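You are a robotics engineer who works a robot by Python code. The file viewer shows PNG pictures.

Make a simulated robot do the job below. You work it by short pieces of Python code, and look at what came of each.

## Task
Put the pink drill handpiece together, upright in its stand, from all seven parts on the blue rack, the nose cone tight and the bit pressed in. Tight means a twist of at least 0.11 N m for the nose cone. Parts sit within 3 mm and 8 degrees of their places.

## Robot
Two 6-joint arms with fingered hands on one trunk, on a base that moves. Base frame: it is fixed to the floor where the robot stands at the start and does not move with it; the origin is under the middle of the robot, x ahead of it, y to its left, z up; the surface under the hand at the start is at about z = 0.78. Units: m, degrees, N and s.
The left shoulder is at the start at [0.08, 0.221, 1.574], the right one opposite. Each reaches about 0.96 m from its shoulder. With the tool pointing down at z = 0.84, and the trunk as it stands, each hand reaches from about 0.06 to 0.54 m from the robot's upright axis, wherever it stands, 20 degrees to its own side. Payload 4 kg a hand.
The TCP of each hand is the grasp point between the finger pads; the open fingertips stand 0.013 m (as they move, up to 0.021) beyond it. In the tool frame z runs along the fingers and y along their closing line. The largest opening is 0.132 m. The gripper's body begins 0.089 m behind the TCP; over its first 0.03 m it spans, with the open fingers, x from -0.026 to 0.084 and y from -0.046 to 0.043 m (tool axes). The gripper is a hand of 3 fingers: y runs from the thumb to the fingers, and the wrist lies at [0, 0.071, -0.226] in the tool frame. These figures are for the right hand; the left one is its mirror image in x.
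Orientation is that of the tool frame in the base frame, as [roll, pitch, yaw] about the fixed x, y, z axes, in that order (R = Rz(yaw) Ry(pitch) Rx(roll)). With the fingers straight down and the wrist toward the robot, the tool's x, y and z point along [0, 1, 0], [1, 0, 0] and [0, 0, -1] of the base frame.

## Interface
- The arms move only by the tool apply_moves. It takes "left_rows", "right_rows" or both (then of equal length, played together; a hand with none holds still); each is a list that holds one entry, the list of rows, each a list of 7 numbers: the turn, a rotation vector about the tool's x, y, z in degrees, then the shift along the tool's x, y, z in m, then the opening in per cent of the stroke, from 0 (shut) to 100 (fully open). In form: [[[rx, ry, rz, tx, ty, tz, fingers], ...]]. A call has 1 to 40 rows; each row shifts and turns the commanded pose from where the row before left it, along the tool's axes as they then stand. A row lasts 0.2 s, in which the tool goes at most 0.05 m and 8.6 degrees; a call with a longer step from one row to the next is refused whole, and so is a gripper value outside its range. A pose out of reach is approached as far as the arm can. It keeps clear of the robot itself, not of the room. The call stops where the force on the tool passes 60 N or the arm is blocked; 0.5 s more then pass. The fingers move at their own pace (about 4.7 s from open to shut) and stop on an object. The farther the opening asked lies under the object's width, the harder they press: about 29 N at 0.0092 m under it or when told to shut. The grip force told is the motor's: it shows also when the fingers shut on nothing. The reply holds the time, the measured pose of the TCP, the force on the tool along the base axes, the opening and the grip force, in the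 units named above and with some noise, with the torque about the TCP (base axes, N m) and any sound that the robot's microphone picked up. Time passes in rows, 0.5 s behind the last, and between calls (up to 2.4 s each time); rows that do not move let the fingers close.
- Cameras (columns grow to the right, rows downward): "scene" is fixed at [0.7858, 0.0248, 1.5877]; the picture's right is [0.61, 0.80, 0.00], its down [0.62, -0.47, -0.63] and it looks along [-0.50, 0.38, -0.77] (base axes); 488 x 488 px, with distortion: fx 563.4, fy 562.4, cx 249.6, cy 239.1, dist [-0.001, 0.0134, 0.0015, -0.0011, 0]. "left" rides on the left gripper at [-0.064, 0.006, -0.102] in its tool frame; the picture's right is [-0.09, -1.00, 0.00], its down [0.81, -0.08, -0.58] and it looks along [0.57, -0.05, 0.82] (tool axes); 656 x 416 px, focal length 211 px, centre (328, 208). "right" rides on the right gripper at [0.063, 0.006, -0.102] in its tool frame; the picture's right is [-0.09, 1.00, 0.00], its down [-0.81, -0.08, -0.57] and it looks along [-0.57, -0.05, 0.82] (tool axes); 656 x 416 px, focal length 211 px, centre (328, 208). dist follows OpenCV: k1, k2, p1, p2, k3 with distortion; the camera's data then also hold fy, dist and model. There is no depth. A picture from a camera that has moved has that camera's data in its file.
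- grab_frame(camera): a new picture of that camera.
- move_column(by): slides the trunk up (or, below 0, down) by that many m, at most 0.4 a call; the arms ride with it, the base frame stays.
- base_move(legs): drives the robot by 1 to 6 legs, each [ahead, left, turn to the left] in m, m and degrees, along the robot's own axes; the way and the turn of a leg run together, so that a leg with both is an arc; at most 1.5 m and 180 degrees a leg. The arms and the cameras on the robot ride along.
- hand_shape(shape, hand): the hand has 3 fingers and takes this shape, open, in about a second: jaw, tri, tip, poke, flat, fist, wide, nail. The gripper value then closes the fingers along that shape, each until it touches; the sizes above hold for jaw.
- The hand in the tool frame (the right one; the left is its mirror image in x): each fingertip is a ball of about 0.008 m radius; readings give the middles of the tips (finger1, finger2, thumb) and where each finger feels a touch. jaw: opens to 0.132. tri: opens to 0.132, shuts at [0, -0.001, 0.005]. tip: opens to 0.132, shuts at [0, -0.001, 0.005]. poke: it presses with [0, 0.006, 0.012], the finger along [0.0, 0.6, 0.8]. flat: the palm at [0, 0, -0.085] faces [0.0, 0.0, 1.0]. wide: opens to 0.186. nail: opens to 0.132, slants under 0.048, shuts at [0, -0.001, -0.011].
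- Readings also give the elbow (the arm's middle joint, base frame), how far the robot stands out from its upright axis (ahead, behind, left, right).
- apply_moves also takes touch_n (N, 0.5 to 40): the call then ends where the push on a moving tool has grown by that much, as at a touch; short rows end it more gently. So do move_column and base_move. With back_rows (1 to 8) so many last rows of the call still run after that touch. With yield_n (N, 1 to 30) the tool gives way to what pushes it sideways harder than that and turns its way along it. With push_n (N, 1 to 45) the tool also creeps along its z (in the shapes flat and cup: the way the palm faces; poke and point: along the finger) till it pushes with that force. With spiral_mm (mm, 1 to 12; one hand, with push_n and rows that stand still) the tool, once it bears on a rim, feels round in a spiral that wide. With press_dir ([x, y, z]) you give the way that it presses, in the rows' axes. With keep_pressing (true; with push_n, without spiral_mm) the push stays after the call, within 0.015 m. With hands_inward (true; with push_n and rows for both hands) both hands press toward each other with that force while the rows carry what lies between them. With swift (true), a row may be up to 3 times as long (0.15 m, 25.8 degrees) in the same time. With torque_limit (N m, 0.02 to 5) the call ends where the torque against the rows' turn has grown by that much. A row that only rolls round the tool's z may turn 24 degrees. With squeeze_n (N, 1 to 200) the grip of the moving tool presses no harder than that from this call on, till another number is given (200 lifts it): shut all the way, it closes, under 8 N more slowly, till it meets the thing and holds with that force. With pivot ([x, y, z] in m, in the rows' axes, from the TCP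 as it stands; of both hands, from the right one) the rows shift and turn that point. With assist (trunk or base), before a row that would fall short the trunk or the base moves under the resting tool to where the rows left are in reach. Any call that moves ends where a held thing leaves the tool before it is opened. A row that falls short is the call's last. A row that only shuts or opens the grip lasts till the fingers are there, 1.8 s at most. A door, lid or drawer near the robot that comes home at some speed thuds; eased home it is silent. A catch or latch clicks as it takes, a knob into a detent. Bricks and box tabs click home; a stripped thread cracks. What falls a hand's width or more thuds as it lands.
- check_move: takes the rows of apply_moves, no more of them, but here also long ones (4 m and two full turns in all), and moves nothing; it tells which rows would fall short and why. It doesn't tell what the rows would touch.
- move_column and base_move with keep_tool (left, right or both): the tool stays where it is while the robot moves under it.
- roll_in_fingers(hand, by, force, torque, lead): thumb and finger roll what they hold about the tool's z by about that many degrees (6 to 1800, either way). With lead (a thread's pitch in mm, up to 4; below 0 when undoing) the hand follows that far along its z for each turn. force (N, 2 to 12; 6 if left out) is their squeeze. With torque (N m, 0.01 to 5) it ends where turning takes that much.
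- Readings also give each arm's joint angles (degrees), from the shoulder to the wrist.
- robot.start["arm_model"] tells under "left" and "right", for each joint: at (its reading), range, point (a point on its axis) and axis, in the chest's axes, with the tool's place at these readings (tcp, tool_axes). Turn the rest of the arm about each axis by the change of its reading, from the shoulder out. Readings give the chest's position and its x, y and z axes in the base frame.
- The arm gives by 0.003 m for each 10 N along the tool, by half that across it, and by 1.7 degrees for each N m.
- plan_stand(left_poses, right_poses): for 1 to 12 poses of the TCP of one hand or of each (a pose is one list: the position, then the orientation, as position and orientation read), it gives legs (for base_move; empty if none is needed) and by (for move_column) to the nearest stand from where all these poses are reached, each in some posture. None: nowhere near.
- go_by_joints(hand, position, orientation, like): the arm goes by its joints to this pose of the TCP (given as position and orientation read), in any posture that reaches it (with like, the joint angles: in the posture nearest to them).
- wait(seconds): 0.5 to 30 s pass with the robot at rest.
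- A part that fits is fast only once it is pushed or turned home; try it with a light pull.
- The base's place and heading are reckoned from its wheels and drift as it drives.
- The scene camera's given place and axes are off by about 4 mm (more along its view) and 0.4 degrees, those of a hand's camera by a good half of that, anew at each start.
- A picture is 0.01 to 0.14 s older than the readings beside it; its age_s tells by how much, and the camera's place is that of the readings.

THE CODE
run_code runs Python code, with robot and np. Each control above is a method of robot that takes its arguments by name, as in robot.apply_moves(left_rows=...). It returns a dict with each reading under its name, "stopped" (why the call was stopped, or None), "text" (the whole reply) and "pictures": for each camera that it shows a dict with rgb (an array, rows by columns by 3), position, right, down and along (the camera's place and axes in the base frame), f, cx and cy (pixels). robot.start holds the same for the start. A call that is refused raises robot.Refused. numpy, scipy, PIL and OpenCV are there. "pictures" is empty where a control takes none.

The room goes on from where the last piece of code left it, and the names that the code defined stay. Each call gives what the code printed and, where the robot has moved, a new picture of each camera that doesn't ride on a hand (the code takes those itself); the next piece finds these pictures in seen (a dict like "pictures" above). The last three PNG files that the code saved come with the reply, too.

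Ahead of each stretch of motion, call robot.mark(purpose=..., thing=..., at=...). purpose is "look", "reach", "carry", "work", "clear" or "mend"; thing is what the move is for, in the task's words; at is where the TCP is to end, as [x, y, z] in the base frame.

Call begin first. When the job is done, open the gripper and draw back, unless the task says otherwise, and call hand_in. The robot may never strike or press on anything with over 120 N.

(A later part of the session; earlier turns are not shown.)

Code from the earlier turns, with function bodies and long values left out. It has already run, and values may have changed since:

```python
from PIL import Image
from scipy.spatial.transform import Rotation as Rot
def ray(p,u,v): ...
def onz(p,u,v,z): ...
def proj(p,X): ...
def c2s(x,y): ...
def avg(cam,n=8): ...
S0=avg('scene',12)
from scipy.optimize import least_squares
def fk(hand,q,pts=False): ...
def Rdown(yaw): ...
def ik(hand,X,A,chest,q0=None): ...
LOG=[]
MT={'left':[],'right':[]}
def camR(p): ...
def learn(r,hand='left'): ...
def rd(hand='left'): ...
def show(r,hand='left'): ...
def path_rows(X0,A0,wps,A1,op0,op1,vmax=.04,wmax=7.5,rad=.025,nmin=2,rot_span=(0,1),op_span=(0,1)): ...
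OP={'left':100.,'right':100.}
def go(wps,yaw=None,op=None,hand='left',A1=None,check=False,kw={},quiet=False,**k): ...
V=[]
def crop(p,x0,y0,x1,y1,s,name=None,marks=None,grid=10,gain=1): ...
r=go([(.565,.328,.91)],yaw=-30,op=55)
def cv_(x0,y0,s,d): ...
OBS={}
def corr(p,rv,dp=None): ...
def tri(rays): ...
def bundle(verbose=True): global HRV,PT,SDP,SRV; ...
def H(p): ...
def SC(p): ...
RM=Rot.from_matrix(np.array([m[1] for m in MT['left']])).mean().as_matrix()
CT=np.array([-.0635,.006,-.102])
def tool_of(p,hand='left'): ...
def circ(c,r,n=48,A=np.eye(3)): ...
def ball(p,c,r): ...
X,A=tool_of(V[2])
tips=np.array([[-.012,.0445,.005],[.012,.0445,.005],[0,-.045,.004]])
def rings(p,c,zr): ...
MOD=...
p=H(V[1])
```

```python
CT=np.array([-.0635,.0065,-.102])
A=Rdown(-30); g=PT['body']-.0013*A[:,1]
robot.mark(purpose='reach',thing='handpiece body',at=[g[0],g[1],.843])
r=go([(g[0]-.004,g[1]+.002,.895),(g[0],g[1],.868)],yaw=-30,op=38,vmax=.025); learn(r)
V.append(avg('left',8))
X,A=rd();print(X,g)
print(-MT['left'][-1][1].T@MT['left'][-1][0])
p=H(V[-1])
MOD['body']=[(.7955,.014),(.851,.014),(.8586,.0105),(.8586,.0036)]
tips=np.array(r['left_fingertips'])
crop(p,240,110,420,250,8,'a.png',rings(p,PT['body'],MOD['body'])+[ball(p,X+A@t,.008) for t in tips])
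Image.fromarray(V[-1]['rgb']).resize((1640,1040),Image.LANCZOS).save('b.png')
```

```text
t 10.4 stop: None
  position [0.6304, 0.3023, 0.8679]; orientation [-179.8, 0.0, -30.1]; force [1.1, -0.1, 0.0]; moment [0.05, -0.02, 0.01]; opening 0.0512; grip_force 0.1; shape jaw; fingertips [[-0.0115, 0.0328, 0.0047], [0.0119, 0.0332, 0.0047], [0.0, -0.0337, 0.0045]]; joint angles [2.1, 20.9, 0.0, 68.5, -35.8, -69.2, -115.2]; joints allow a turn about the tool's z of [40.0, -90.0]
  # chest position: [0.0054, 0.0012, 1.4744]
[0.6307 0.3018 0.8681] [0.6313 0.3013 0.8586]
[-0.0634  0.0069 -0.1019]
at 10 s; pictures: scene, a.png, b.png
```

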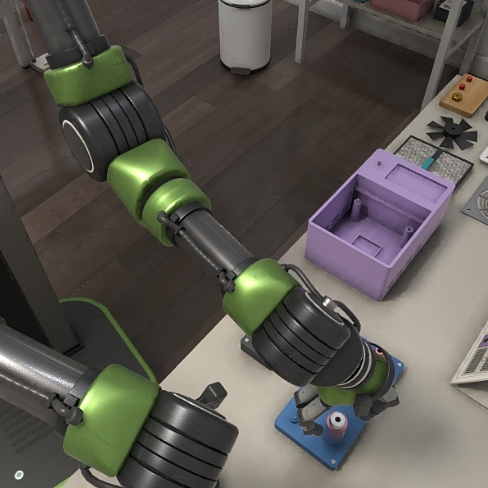

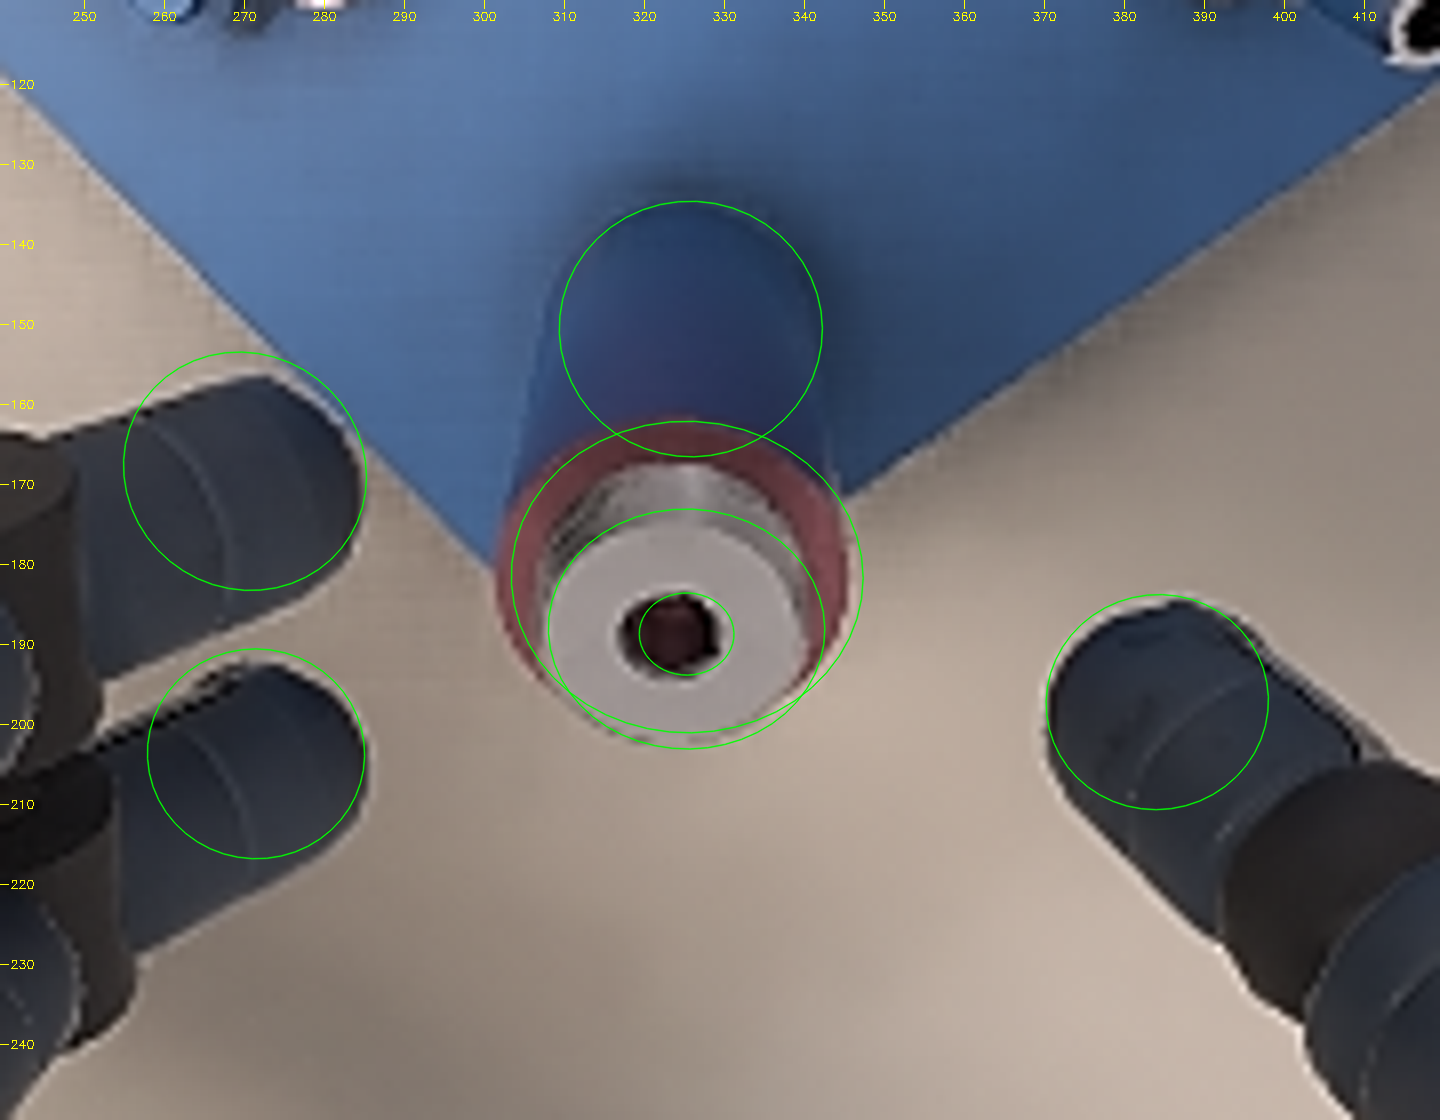

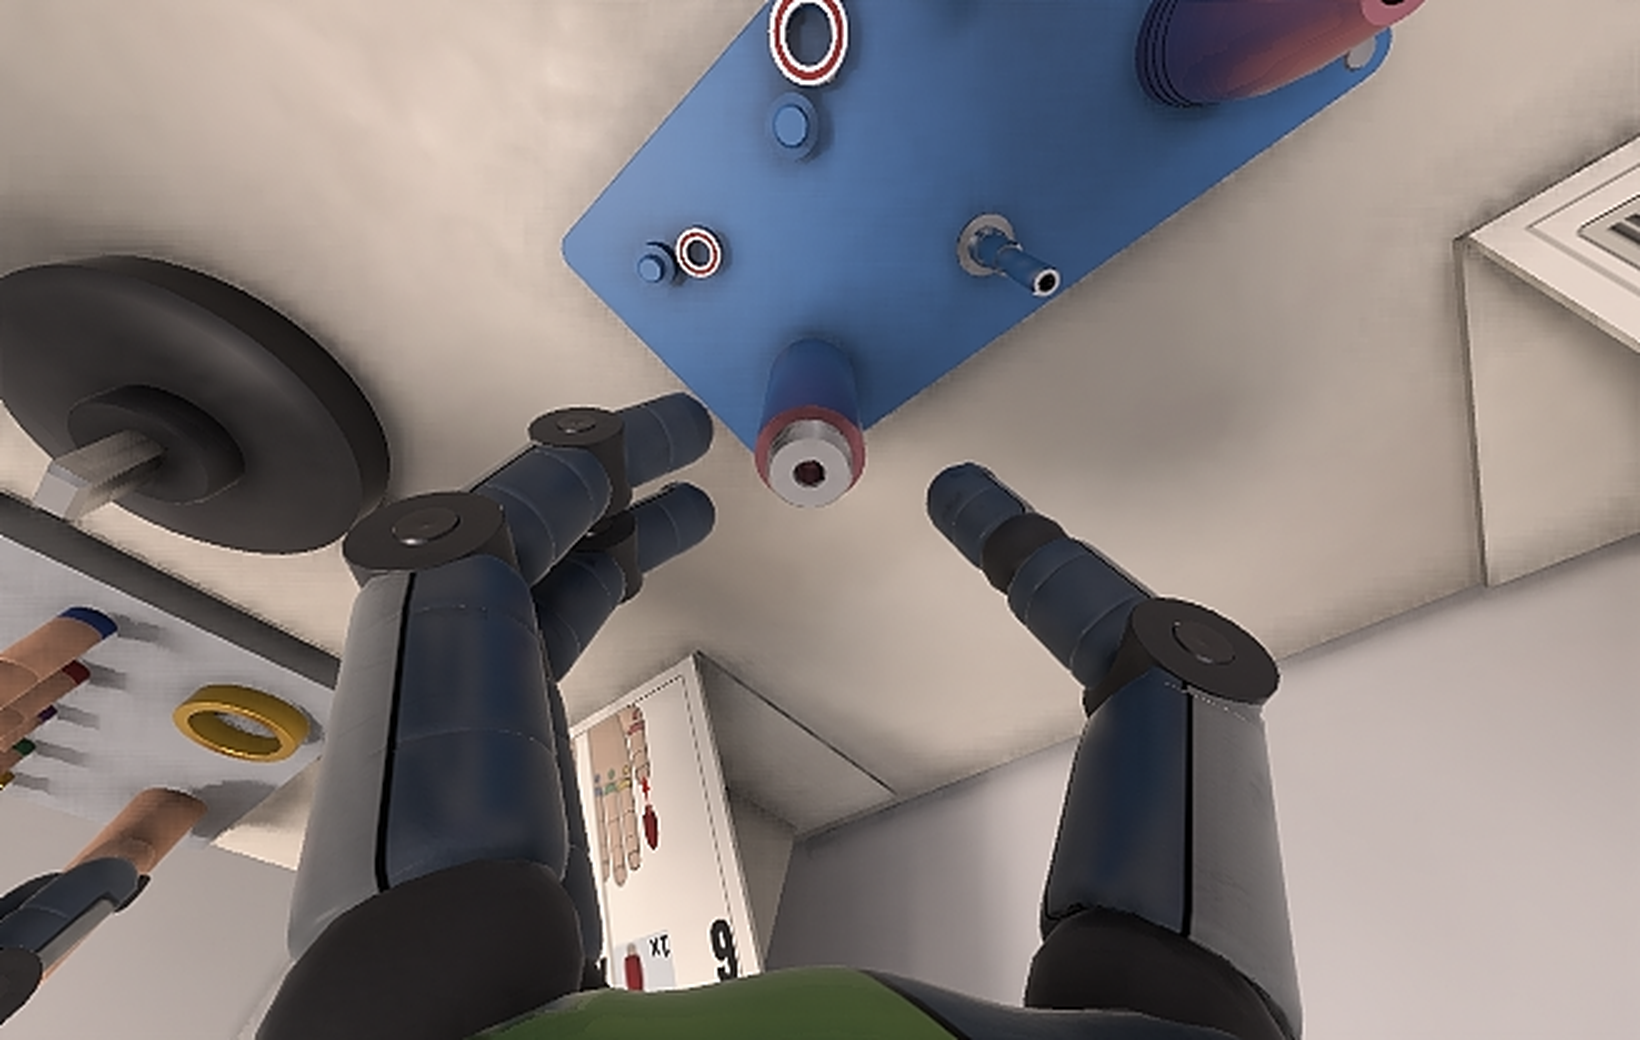

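```python
crop(V[3],240,0,440,130,7,'a.png');
crop(V[3],500,0,600,60,8,'b.png');
crop(V[2],420,40,520,160,8,'c.png');
```

```text
at 10 s; pictures: a.png, b.png, c.png
```

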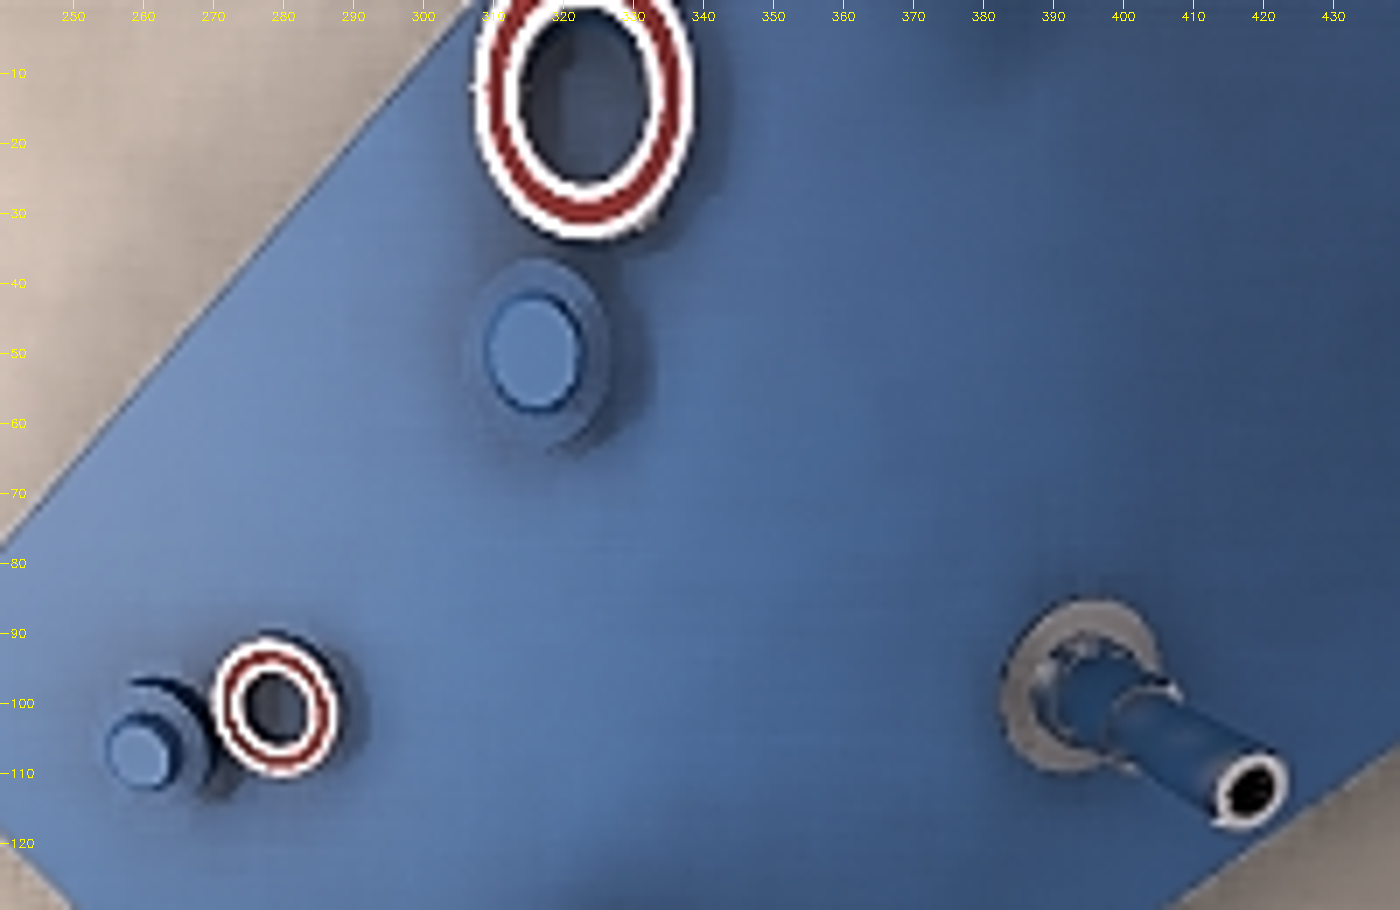

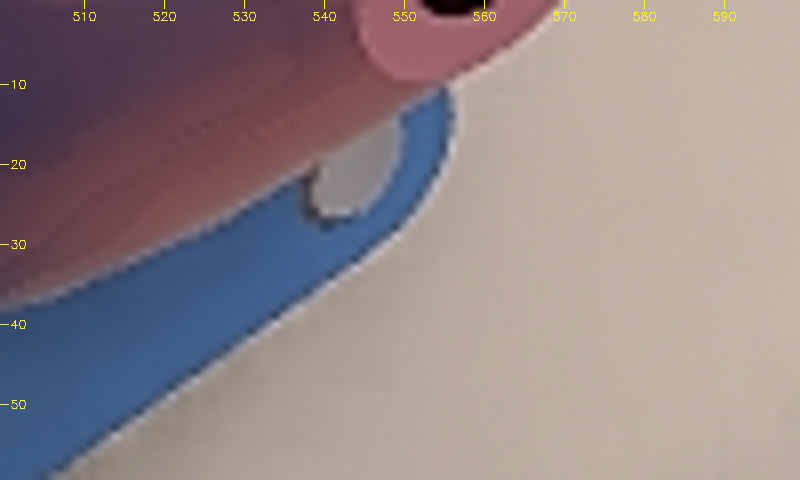

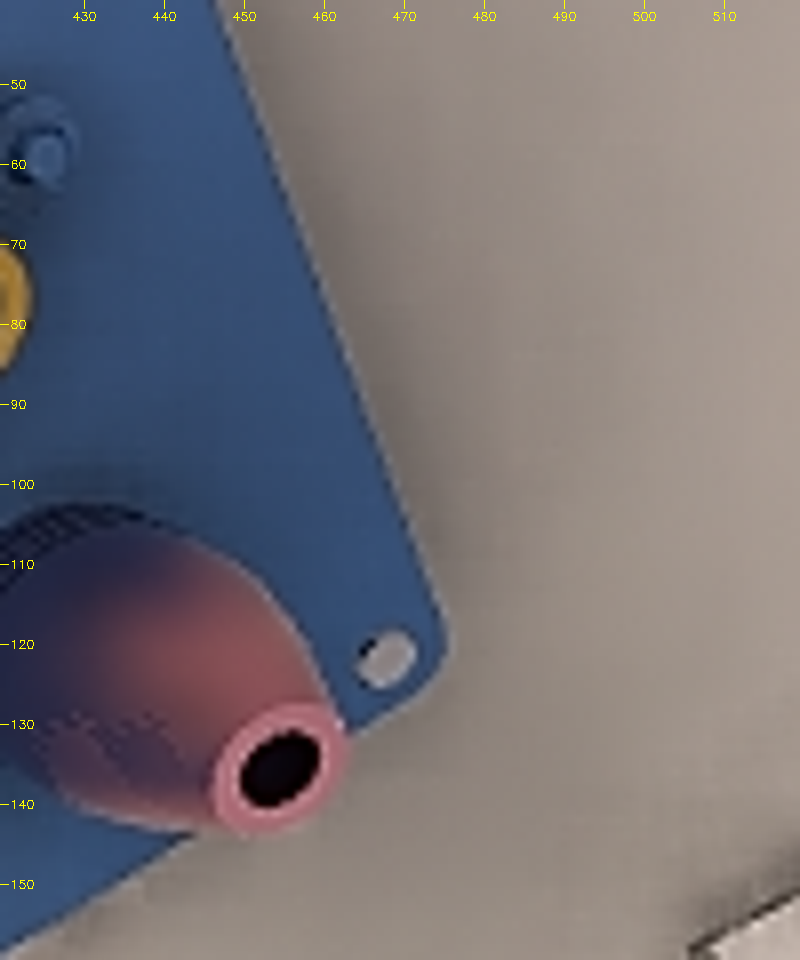

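```python
OBS[3]=cv_(240,0,7,dict(bb=(584.5,98),pegb=(534,353),bs=(276,707),pegs=(139,757),spin=(1251,791),flange=(1079,687)))
OBS[3].update(cv_(240,110,8,dict(body=(672,636))))
OBS[2].update(cv_(420,40,8,dict(cone=(280,769),rs1=(388,660),pegsl=(45,158))))
def bundle(verbose=True,sp=.0007,sr=.0015):
    global HRV,SRV,SDP,PT,DV,HD
    cams={k:(S0 if str(k).startswith('s') else V[k]) for k in OBS}
    hv=[k for k in OBS if not str(k).startswith('s')]
    names=sorted({n for o in OBS.values() for n in o if sum(n in q for q in OBS.values())>1})
    X0=np.array([tri([ray(cams[k],*OBS[k][n]) for k in OBS if n in OBS[k]]) for n in names])
    o=12+6*len(hv)
    def res(x,lab=False):
        out=[];L=[]
        for k in OBS:
            if k in hv:
                j=12+6*hv.index(k); c=corr(cams[k],x[:3]+x[j:j+3],x[j+3:j+6]+camR(cams[k])@RM@x[9:12])
            else: c=corr(cams[k],x[3:6],x[6:9])
            for n,uv in OBS[k].items():
                if n in names:
                    i=names.index(n); out.append((proj(c,x[o+3*i:o+3+3*i])-uv)/.2); L.append((k,n))
        if lab: return L,np.array(out)*.2
        d=x[12:o].reshape(-1,6)
        return np.r_[np.ravel(out),x[:3]/.004,x[3:6]/.007,x[6:9]/.005,x[9:12]/[.002,.002,.0001],d[:,:3].ravel()/sr,d[:,3:].ravel()/sp]
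    s=least_squares(res,np.r_[np.zeros(o),X0.ravel()],x_scale=.001)
    HRV,SRV,SDP,HD=s.x[:3],s.x[3:6],s.x[6:9],s.x[9:12]
    DV={k:s.x[12+6*i:18+6*i] for i,k in enumerate(hv)}
    PT={n:s.x[o+3*i:o+3+3*i] for i,n in enumerate(names)}
    L,e=res(s.x,True)
    print('rms',np.sqrt((e**2).mean()),np.degrees(HRV),np.degrees(SRV),SDP,'HD',HD)
    for k in hv: print(k,np.degrees(DV[k][:3]).round(2),(DV[k][3:]*1000).round(2))
    for l,ee in zip(L,e):
        if np.abs(ee).max()>.5: print('  out',l,ee)
    if verbose:
        for n in names: print(n,PT[n])
bundle()
bundle(False,sr=.0001)
bundle(False)
```

```text
rms 0.09924050261628307 [-0.1914  0.1107 -0.1846] [0.2708 0.4221 0.185 ] [0.0023 0.0004 0.    ] HD [-0.0003  0.0002 -0.    ]
0 [ 0.01  0.03 -0.01] [ 0.19  0.02 -0.16]
1 [-0.02  0.03  0.03] [0.13 0.32 0.23]
2 [-0.01 -0.05 -0.06] [-0.41 -0.25  0.21]
3 [-0.01  0.01  0.01] [ 0.05 -0.1  -0.28]
bb [0.5515 0.3345 0.802 ]
bit [0.5537 0.3729 0.8217]
body [0.6293 0.2989 0.8594]
bs [0.5802 0.2858 0.8008]
cone [0.59   0.4208 0.8526]
flange [0.6134 0.3621 0.7985]
h1 [0.4446 0.3288 0.8053]
h2 [0.4611 0.3325 0.8052]
h3 [0.4648 0.3165 0.8057]
h4 [0.4486 0.3128 0.8065]
pegb [0.5654 0.3232 0.8075]
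pegs [0.5779 0.2727 0.8081]
pegsl [0.5405 0.4246 0.8064]
rs1 [0.6102 0.4571 0.7975]
sA [0.4372 0.2937 0.8069]
sB [0.4722 0.3518 0.807 ]
sleeve [0.5495 0.4125 0.812 ]
spin [0.6136 0.3621 0.8484]
rms 0.10302082081783225 [-0.1948  0.1354 -0.202 ] [0.2829 0.4249 0.1643] [ 0.0024  0.0003 -0.0001] HD [-0.0003  0.0002 -0.    ]
0 [ 0.  0. -0.] [ 0.16  0.13 -0.18]
1 [-0.  0.  0.] [0.23 0.37 0.29]
2 [-0. -0. -0.] [-0.51 -0.47  0.18]
3 [-0.  0.  0.] [ 0.07 -0.03 -0.29]
rms 0.09924050261628307 [-0.1914  0.1107 -0.1846] [0.2708 0.4221 0.185 ] [0.0023 0.0004 0.    ] HD [-0.0003  0.0002 -0.    ]
0 [ 0.01  0.03 -0.01] [ 0.19  0.02 -0.16]
1 [-0.02  0.03  0.03] [0.13 0.32 0.23]
2 [-0.01 -0.05 -0.06] [-0.41 -0.25  0.21]
3 [-0.01  0.01  0.01] [ 0.05 -0.1  -0.28]
at 10 s; pictures: none, as the robot has not moved
```

```python
def H(p,k=None):
    d=DV[k] if k is not None else np.zeros(6)
    return corr(p,HRV+d[:3],d[3:]+camR(p)@RM@HD)
A=Rdown(-30); g=PT['body']-.0013*A[:,1]
r=go([(g[0],g[1],.843)],yaw=-30,op=30,vmax=.012); learn(r)
V.append(avg('left',4))
def grip(op,sq=None,n=2,**kw):
    if sq: kw['squeeze_n']=sq
    r=robot.apply_moves(left_rows=[[[0,0,0,0,0,0,op]]*n],**kw); OP['left']=op; LOG.append(r); show(r); return r
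r=grip(0,15,3); learn(r)
V.append(avg('left',4))
X,A=rd();print(X,g)
a=[crop(H(v),270,130,390,250,6,None,rings(H(v),PT['body'],[(.7965,.014),(.852,.014),(.8594,.0105),(.8594,.0036)])) for v in V[-2:]]
Image.fromarray(np.hstack(a)).save('a.png')
```

```text
t 11.7 stop: None
  position [0.6287, 0.3013, 0.8421]; orientation [179.6, 0.0, -30.1]; force [0.5, 0.0, -0.2]; moment [0.01, 0.01, 0.01]; opening 0.0401; grip_force 0.2; shape jaw; fingertips [[-0.0119, 0.028, 0.0048], [0.0115, 0.0274, 0.005], [0.0001, -0.0287, 0.0041]]; joint angles [2.2, 21.7, 0.0, 63.2, -36.3, -65.7, -112.5]; joints allow a turn about the tool's z of [40.0, -70.0]
  # chest position: [0.0053, 0.0012, 1.4744]
t 13.5 stop: None
  position [0.6288, 0.3011, 0.842]; orientation [179.6, 0.0, -30.1]; force [0.4, 0.2, -0.1]; mean force [0.07, 0.21, -0.07]; moment [0.04, 0.0, 0.0]; opening 0.0212; grip_force 14.8; shape jaw; fingertips [[-0.0117, 0.0184, 0.0055], [0.0114, 0.0197, 0.0054], [-0.0004, -0.0167, 0.0027]]; touch [[-0.0076, 0.0137, 0.0049], [0.0075, 0.0142, 0.0053], [-0.0002, -0.0104, 0.0032]]; joint angles [2.1, 21.7, 0.0, 63.0, -36.3, -65.7, -112.5]; joints allow a turn about the tool's z of [40.0, -70.0]
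  # chest position: [0.0053, 0.0012, 1.4744]
[0.6294 0.3001 0.8428] [0.6299 0.3    0.8594]
at 14 s; pictures: scene, a.png
```

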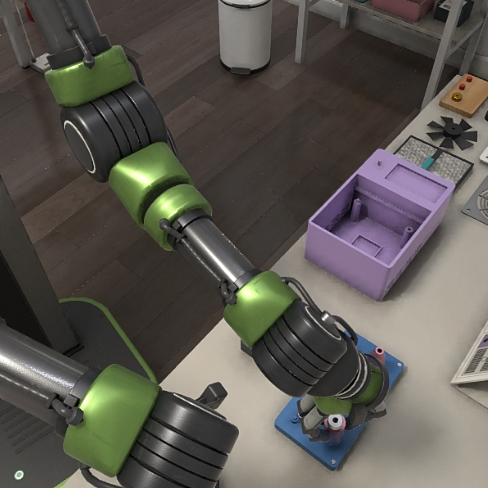

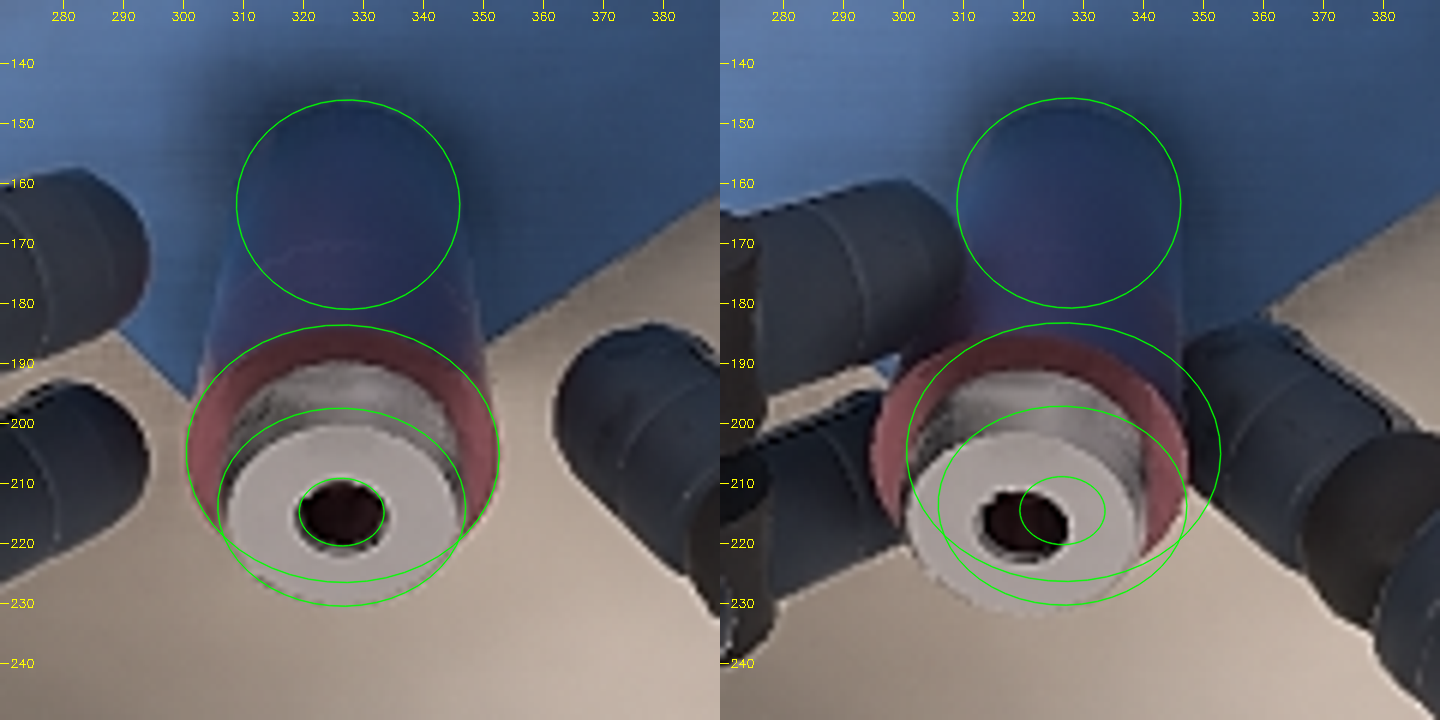

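```python
ST=(PT['sA']+PT['sB'])/2; ST[2]=.806; print(ST)
robot.mark(purpose='carry',thing='handpiece body',at=[ST[0],ST[1],.853])
X,A=rd()
r=go([X+[0,0,.045]],vmax=.012); learn(r)
V.append(avg('left',6)); s=avg('scene',8)
crop(H(V[-1]),270,100,390,250,7,'a.png',gain=1.3)
crop(s,310,385,370,455,14,'b.png',gain=1.3);
```

```text
[0.4547 0.3227 0.806 ]
t 15.2 stop: None
  position [0.6296, 0.3001, 0.8873]; orientation [179.8, 0.0, -30.1]; force [1.2, 0.6, -0.5]; moment [-0.01, 0.0, -0.01]; opening 0.0207; grip_force 15.0; shape jaw; fingertips [[-0.0122, 0.0161, 0.0045], [0.0116, 0.0194, 0.0051], [-0.0004, -0.0167, 0.0027]]; touch [[-0.0076, 0.0126, 0.0038], [0.0094, 0.0158, 0.005], [0.0006, -0.0113, 0.0031]]; joint angles [2.0, 20.7, 0.0, 72.2, -34.6, -72.4, -117.4]; joints allow a turn about the tool's z of [40.0, -300.0]
  # chest position: [0.0046, 0.0018, 1.4738]
at 15 s; pictures: scene, a.png, b.png
```

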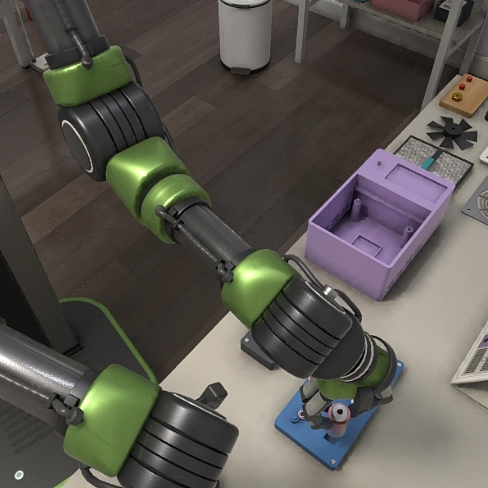

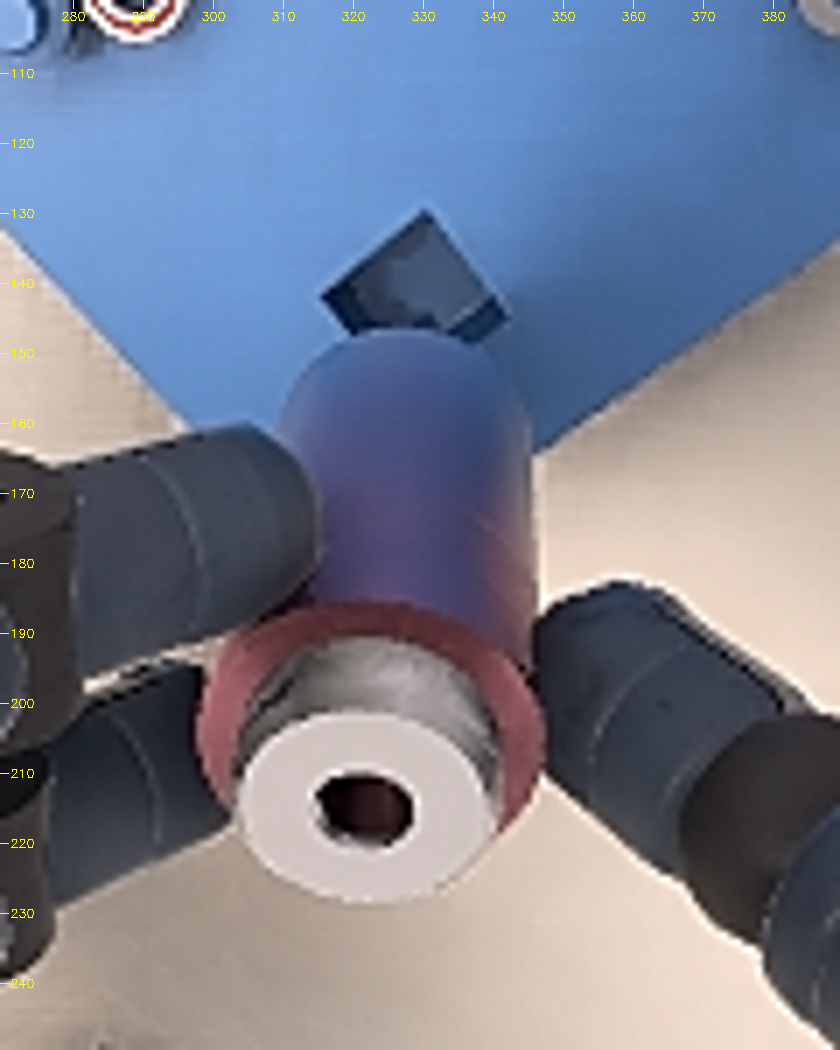

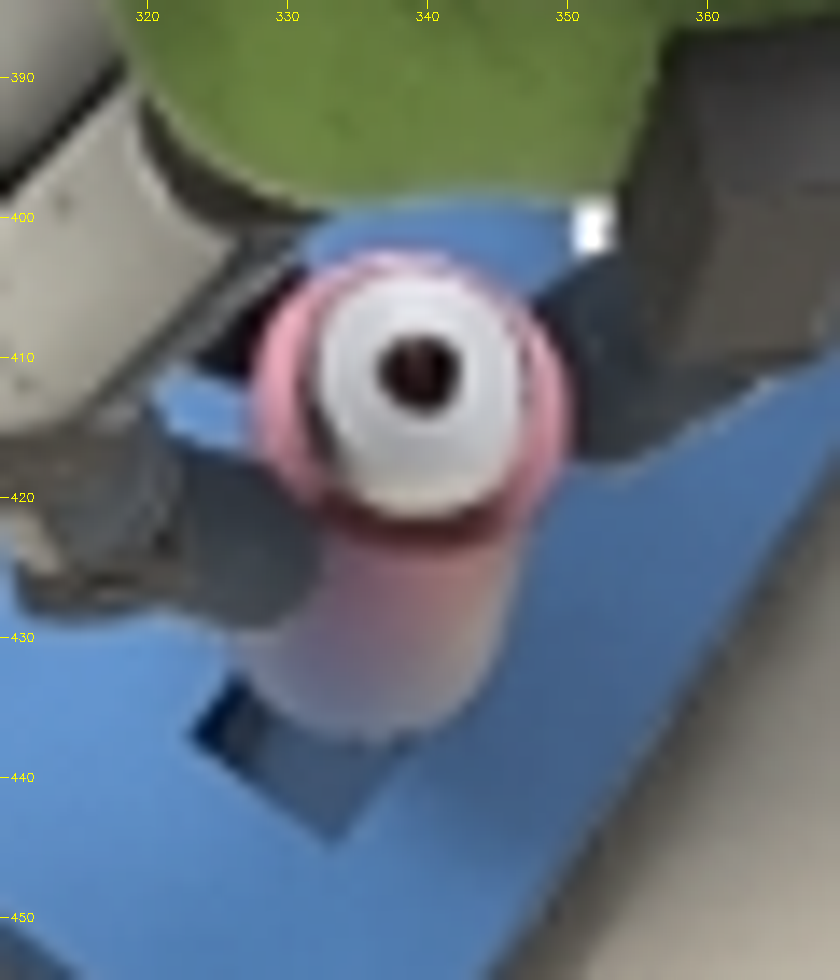

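```python
p=H(V[-1]);X,A=tool_of(V[-1]);sc=SC(s)
top=tri([ray(p,321.7,215.0),ray(sc,310+419.5/14-.5,385+373.5/14-.5)])
print('top',top,A.T@(top-X))
X4,A4=tool_of(V[4]);print('pre',A4.T@(onz(H(V[4]),326.5,215.3,.8594)-X4),A4.T@(PT['body']-X4))
for uv in [(425,208),(320,294),(511,317)]:
    print(onz(p,270+(uv[0]+.5)/7-.5,100+(uv[1]+.5)/7-.5,.7965))
def axR(d):
    d=np.array(d,float);d/=np.linalg.norm(d);a=np.cross([0,1,0],d);a/=np.linalg.norm(a);return np.array([a,np.cross(d,a),d]).T
def held(p,X,A,top_t,dir_t,hr):
    Q=A@axR(dir_t); return [proj(p,circ(X+A@top_t+Q[:,2]*h,r_,A=Q)) for h,r_ in hr]
top_t=A.T@(onz(p,321.7,215.0,X[2]+.0166)-X); print(top_t)
dir_t=np.array([-.005,-.039,1])
hr=[(0,.0036),(0,.0098),(.008,.0137),(.0625,.0137)]
crop(p,270,100,390,250,7,'a.png',held(p,X,A,top_t,dir_t,hr),gain=1.3)
crop(sc,310,385,370,455,14,'b.png',held(sc,X,A,top_t,dir_t,hr),gain=1.3);
```

```text
top [0.6323 0.294  0.8976] [ 0.0056  0.004  -0.0102]
pre [ 0.001   0.0012 -0.0164] [ 0.0008  0.0012 -0.0164]
[0.6178 0.3066 0.7965]
[0.6221 0.2897 0.7965]
[0.6352 0.3113 0.7965]
[ 0.0009  0.0037 -0.0166]
at 15 s; pictures: a.png, b.png
```

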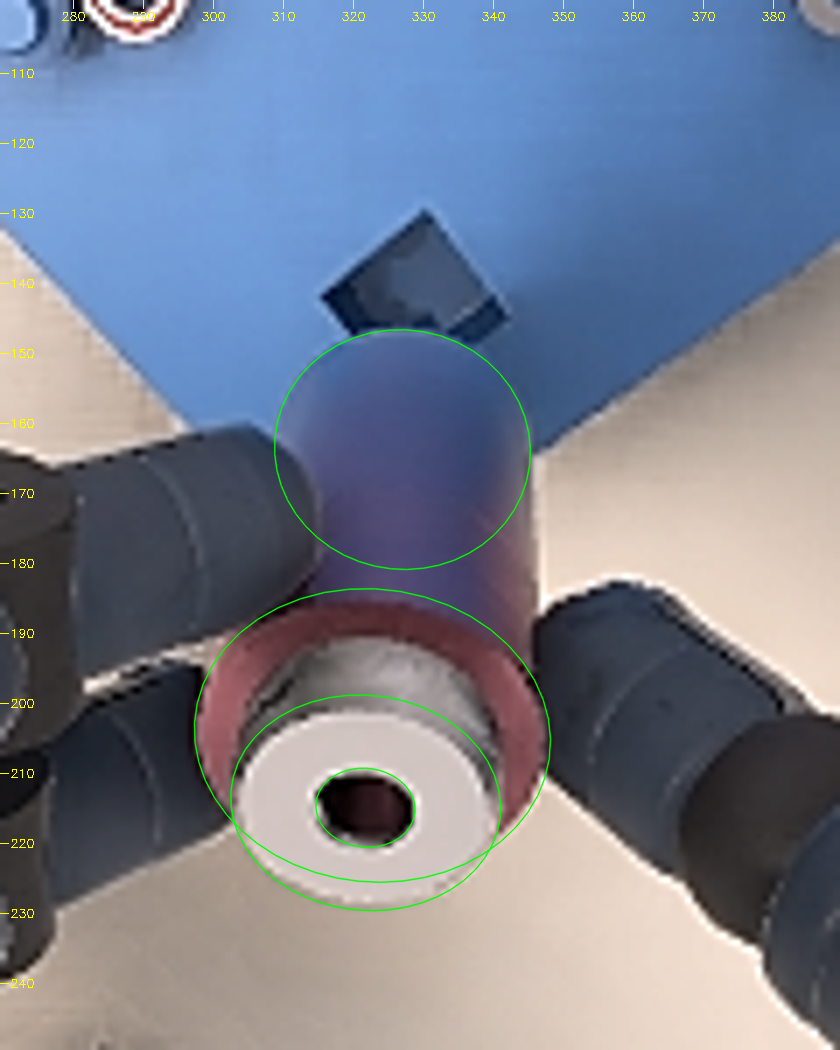

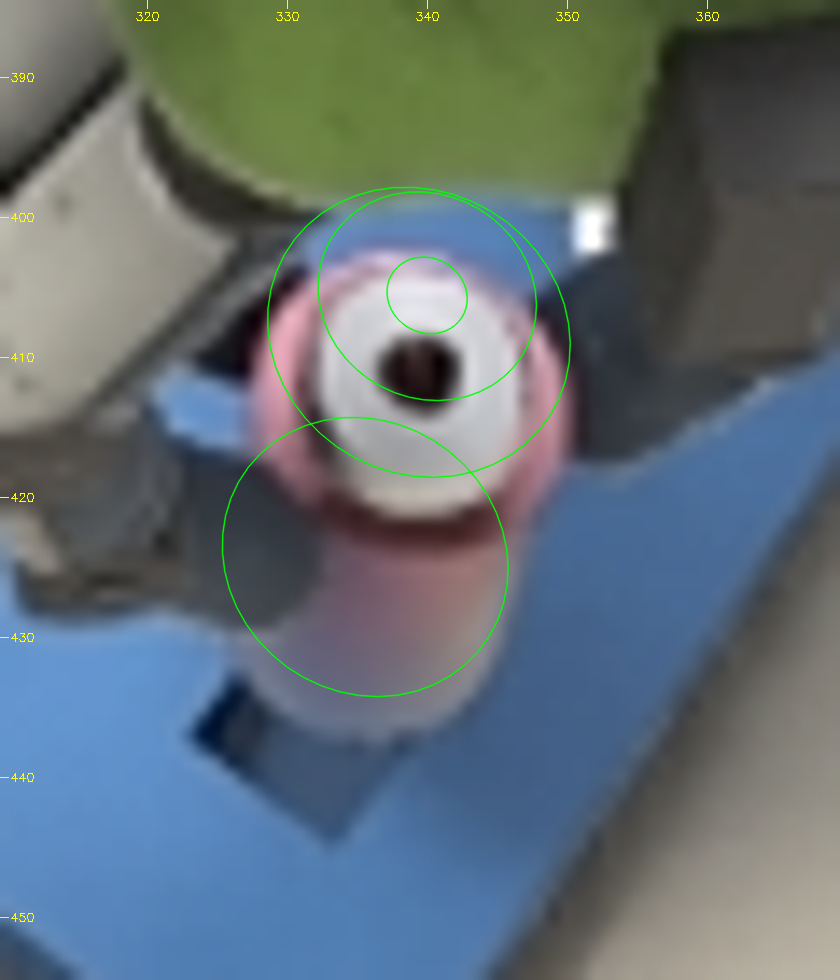

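```python
top_t=A.T@(top-X)
dir_t=np.array([-.04,-.045,1])
hr=[(0,.0038),(0,.0100),(.008,.014),(.0625,.014)]
p=H(avg('left',6)); sc=SC(avg('scene',12))
crop(p,280,120,380,240,10,'a.png',held(p,X,A,top_t,dir_t,hr),gain=1.3)
a=crop(sc,315,395,360,450,14,None,held(sc,X,A,top_t,dir_t,hr),gain=1.3)
b=crop(sc,315,395,360,450,14,None,gain=1.3)
Image.fromarray(np.hstack([a,b])).save('b.png')
print(LOG[-1]['text'])
```

```text
clock: 15.2
left_position: [0.6296, 0.3001, 0.8873]
left_orientation: [179.8, 0.0, -30.1]
left_force: [1.2, 0.6, -0.5]
left_moment: [-0.01, 0.0, -0.01]
left_opening: 0.0207
left_grip_force: 15.0
left_shape: jaw
left_fingertips: [[-0.0122, 0.0161, 0.0045], [0.0116, 0.0194, 0.0051], [-0.0004, -0.0167, 0.0027]]
left_touch: [[-0.0076, 0.0126, 0.0038], [0.0094, 0.0158, 0.005], [0.0006, -0.0113, 0.0031]]
left_joint angles: [2.0, 20.7, 0.0, 72.2, -34.6, -72.4, -117.4]
left_elbow: [0.249, 0.2262, 1.1351]
right_position: [0.5619, 0.0768, 0.9187]
right_orientation: [-179.9, 0.1, 90.1]
right_force: [0.4, -0.1, 0.3]
right_moment: [0.03, 0.0, -0.01]
right_opening: 0.132
right_grip_force: 0.1
right_shape: jaw
right_fingertips: [[0.0119, 0.0743, 0.0056], [-0.0118, 0.0744, 0.0055], [0.0004, -0.0749, 0.0039]]
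right_joint angles: [-28.4, 45.4, 0.0, 35.3, 19.8, -115.8, 31.4]
right_elbow: [0.3359, -0.0806, 1.2389]
left joints allow a turn about the tool's z of: [40.0, -300.0]
trunk travel left (down, up): [-0.727, 0.113]
robot x, y, heading: [0.0017, 0.0004, -0.1]
stands out: [0.7, 0.29, 0.359, 0.316]
chest position: [0.0046, 0.0018, 1.4738]
chest axes: [[1.0, 0.0, -0.0033], [0.0, 1.0, -0.001], [0.0033, 0.001, 1.0]]
at 15 s; pictures: a.png, b.png
```

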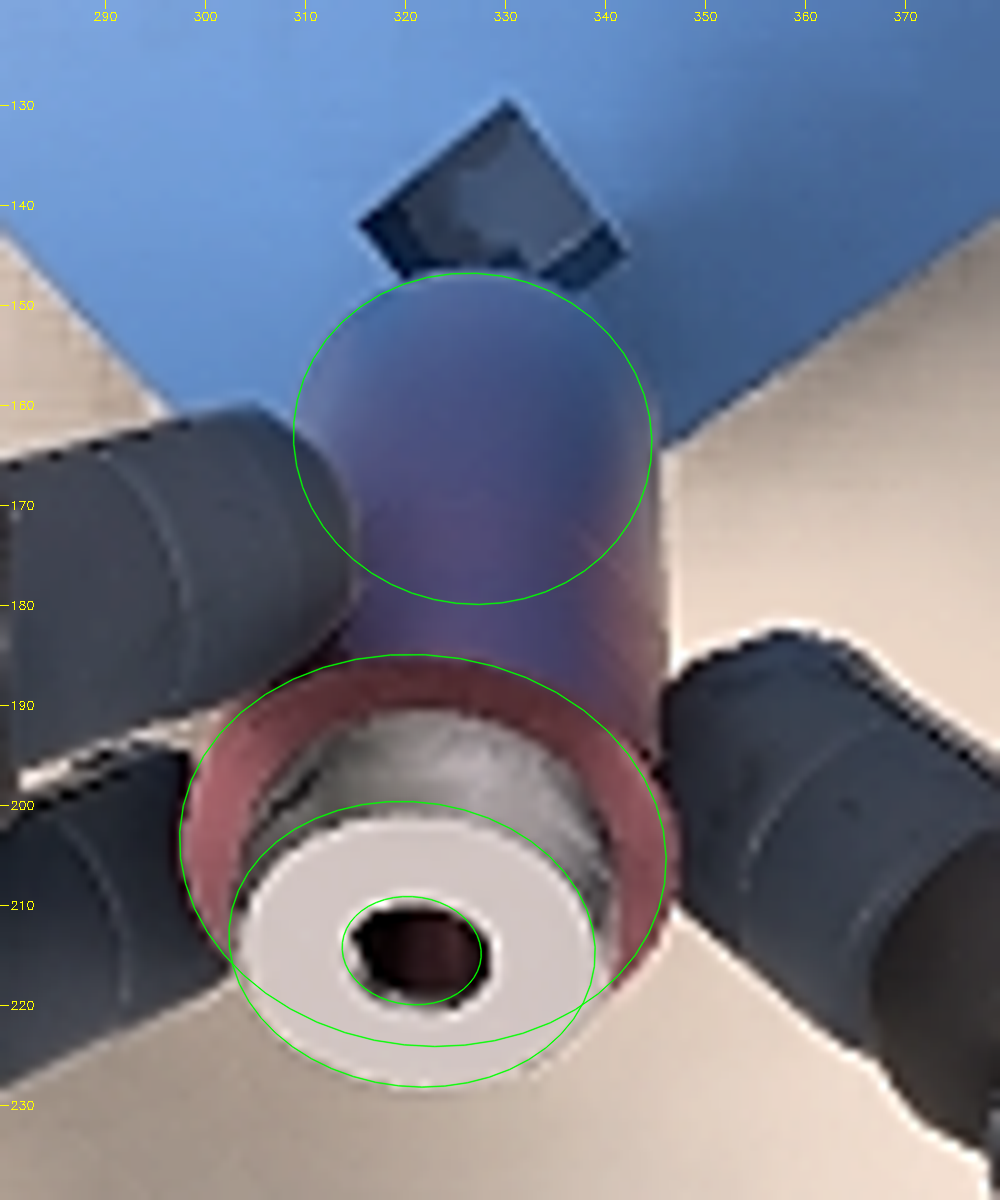

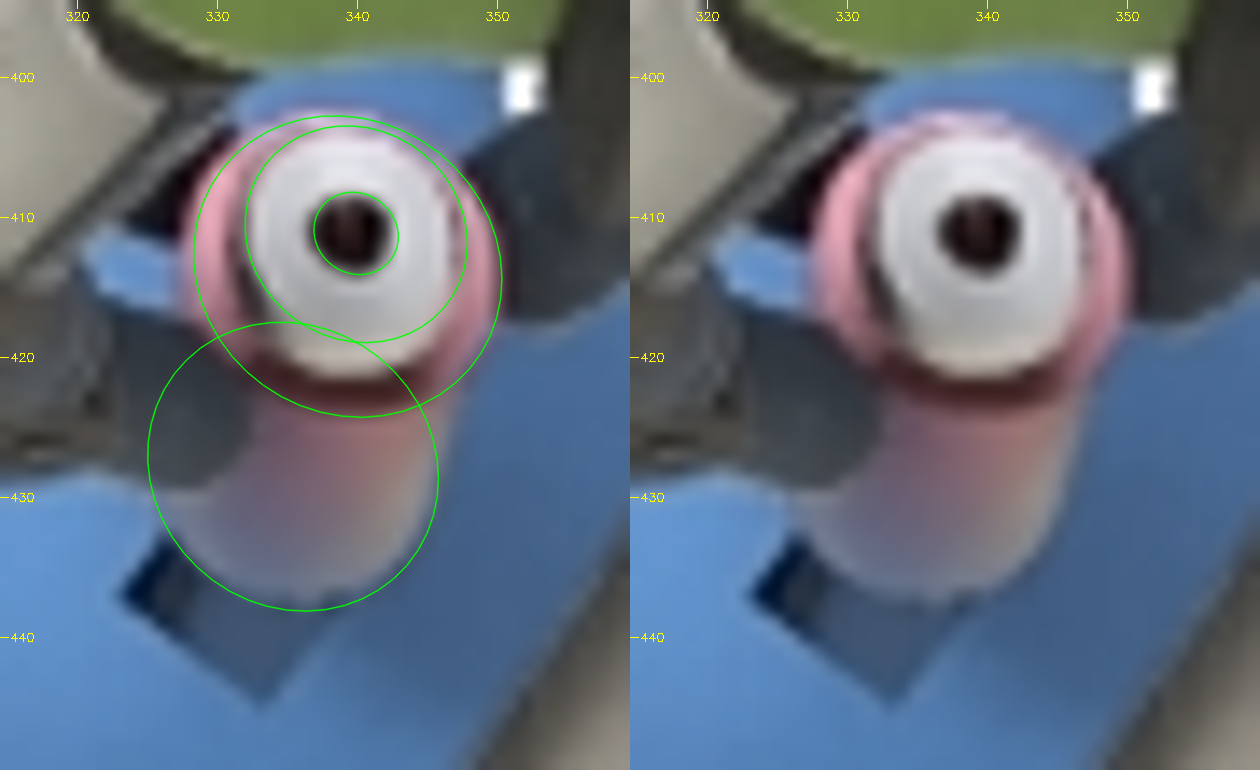

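```python
r=robot.wait(seconds=0.5); show(r); learn(r)
p2=H(avg('left',6)); sc2=SC(avg('scene',12))
Image.fromarray(np.hstack([crop(q,290,135,365,240,6,None,gain=1.3) for q in (V[4],V[5],p,p2)])).save('a.png')
s0=SC(S0)
Image.fromarray(np.hstack([crop(s0,315,395,360,450,12,None,rings(s0,PT['body'],[(.7969,.014),(.8514,.014),(.8594,.01),(.8594,.0038)]),gain=1.3),crop(s0,315,395,360,450,12,None,gain=1.3),crop(sc2,315,395,360,450,12,None,gain=1.3)])).save('b.png')
```

```text
t 15.7 stop: None
  position [0.6298, 0.3001, 0.8874]; orientation [179.8, 0.0, -30.1]; force [0.4, -0.8, -2.0]; mean force [0.05, 0.31, -1.63]; moment [0.01, 0.01, -0.02]; opening 0.0207; grip_force 15.0; shape jaw; fingertips [[-0.0122, 0.0161, 0.0045], [0.0116, 0.0194, 0.0051], [-0.0004, -0.0167, 0.0027]]; touch [[-0.0083, 0.0118, 0.0033], [0.0084, 0.015, 0.0047], [0.0013, -0.0107, 0.0031]]; joint angles [2.0, 20.7, 0.0, 72.2, -34.6, -72.4, -117.4]
  # chest position: [0.0046, 0.0018, 1.4738]
at 16 s; pictures: scene, a.png, b.png
```

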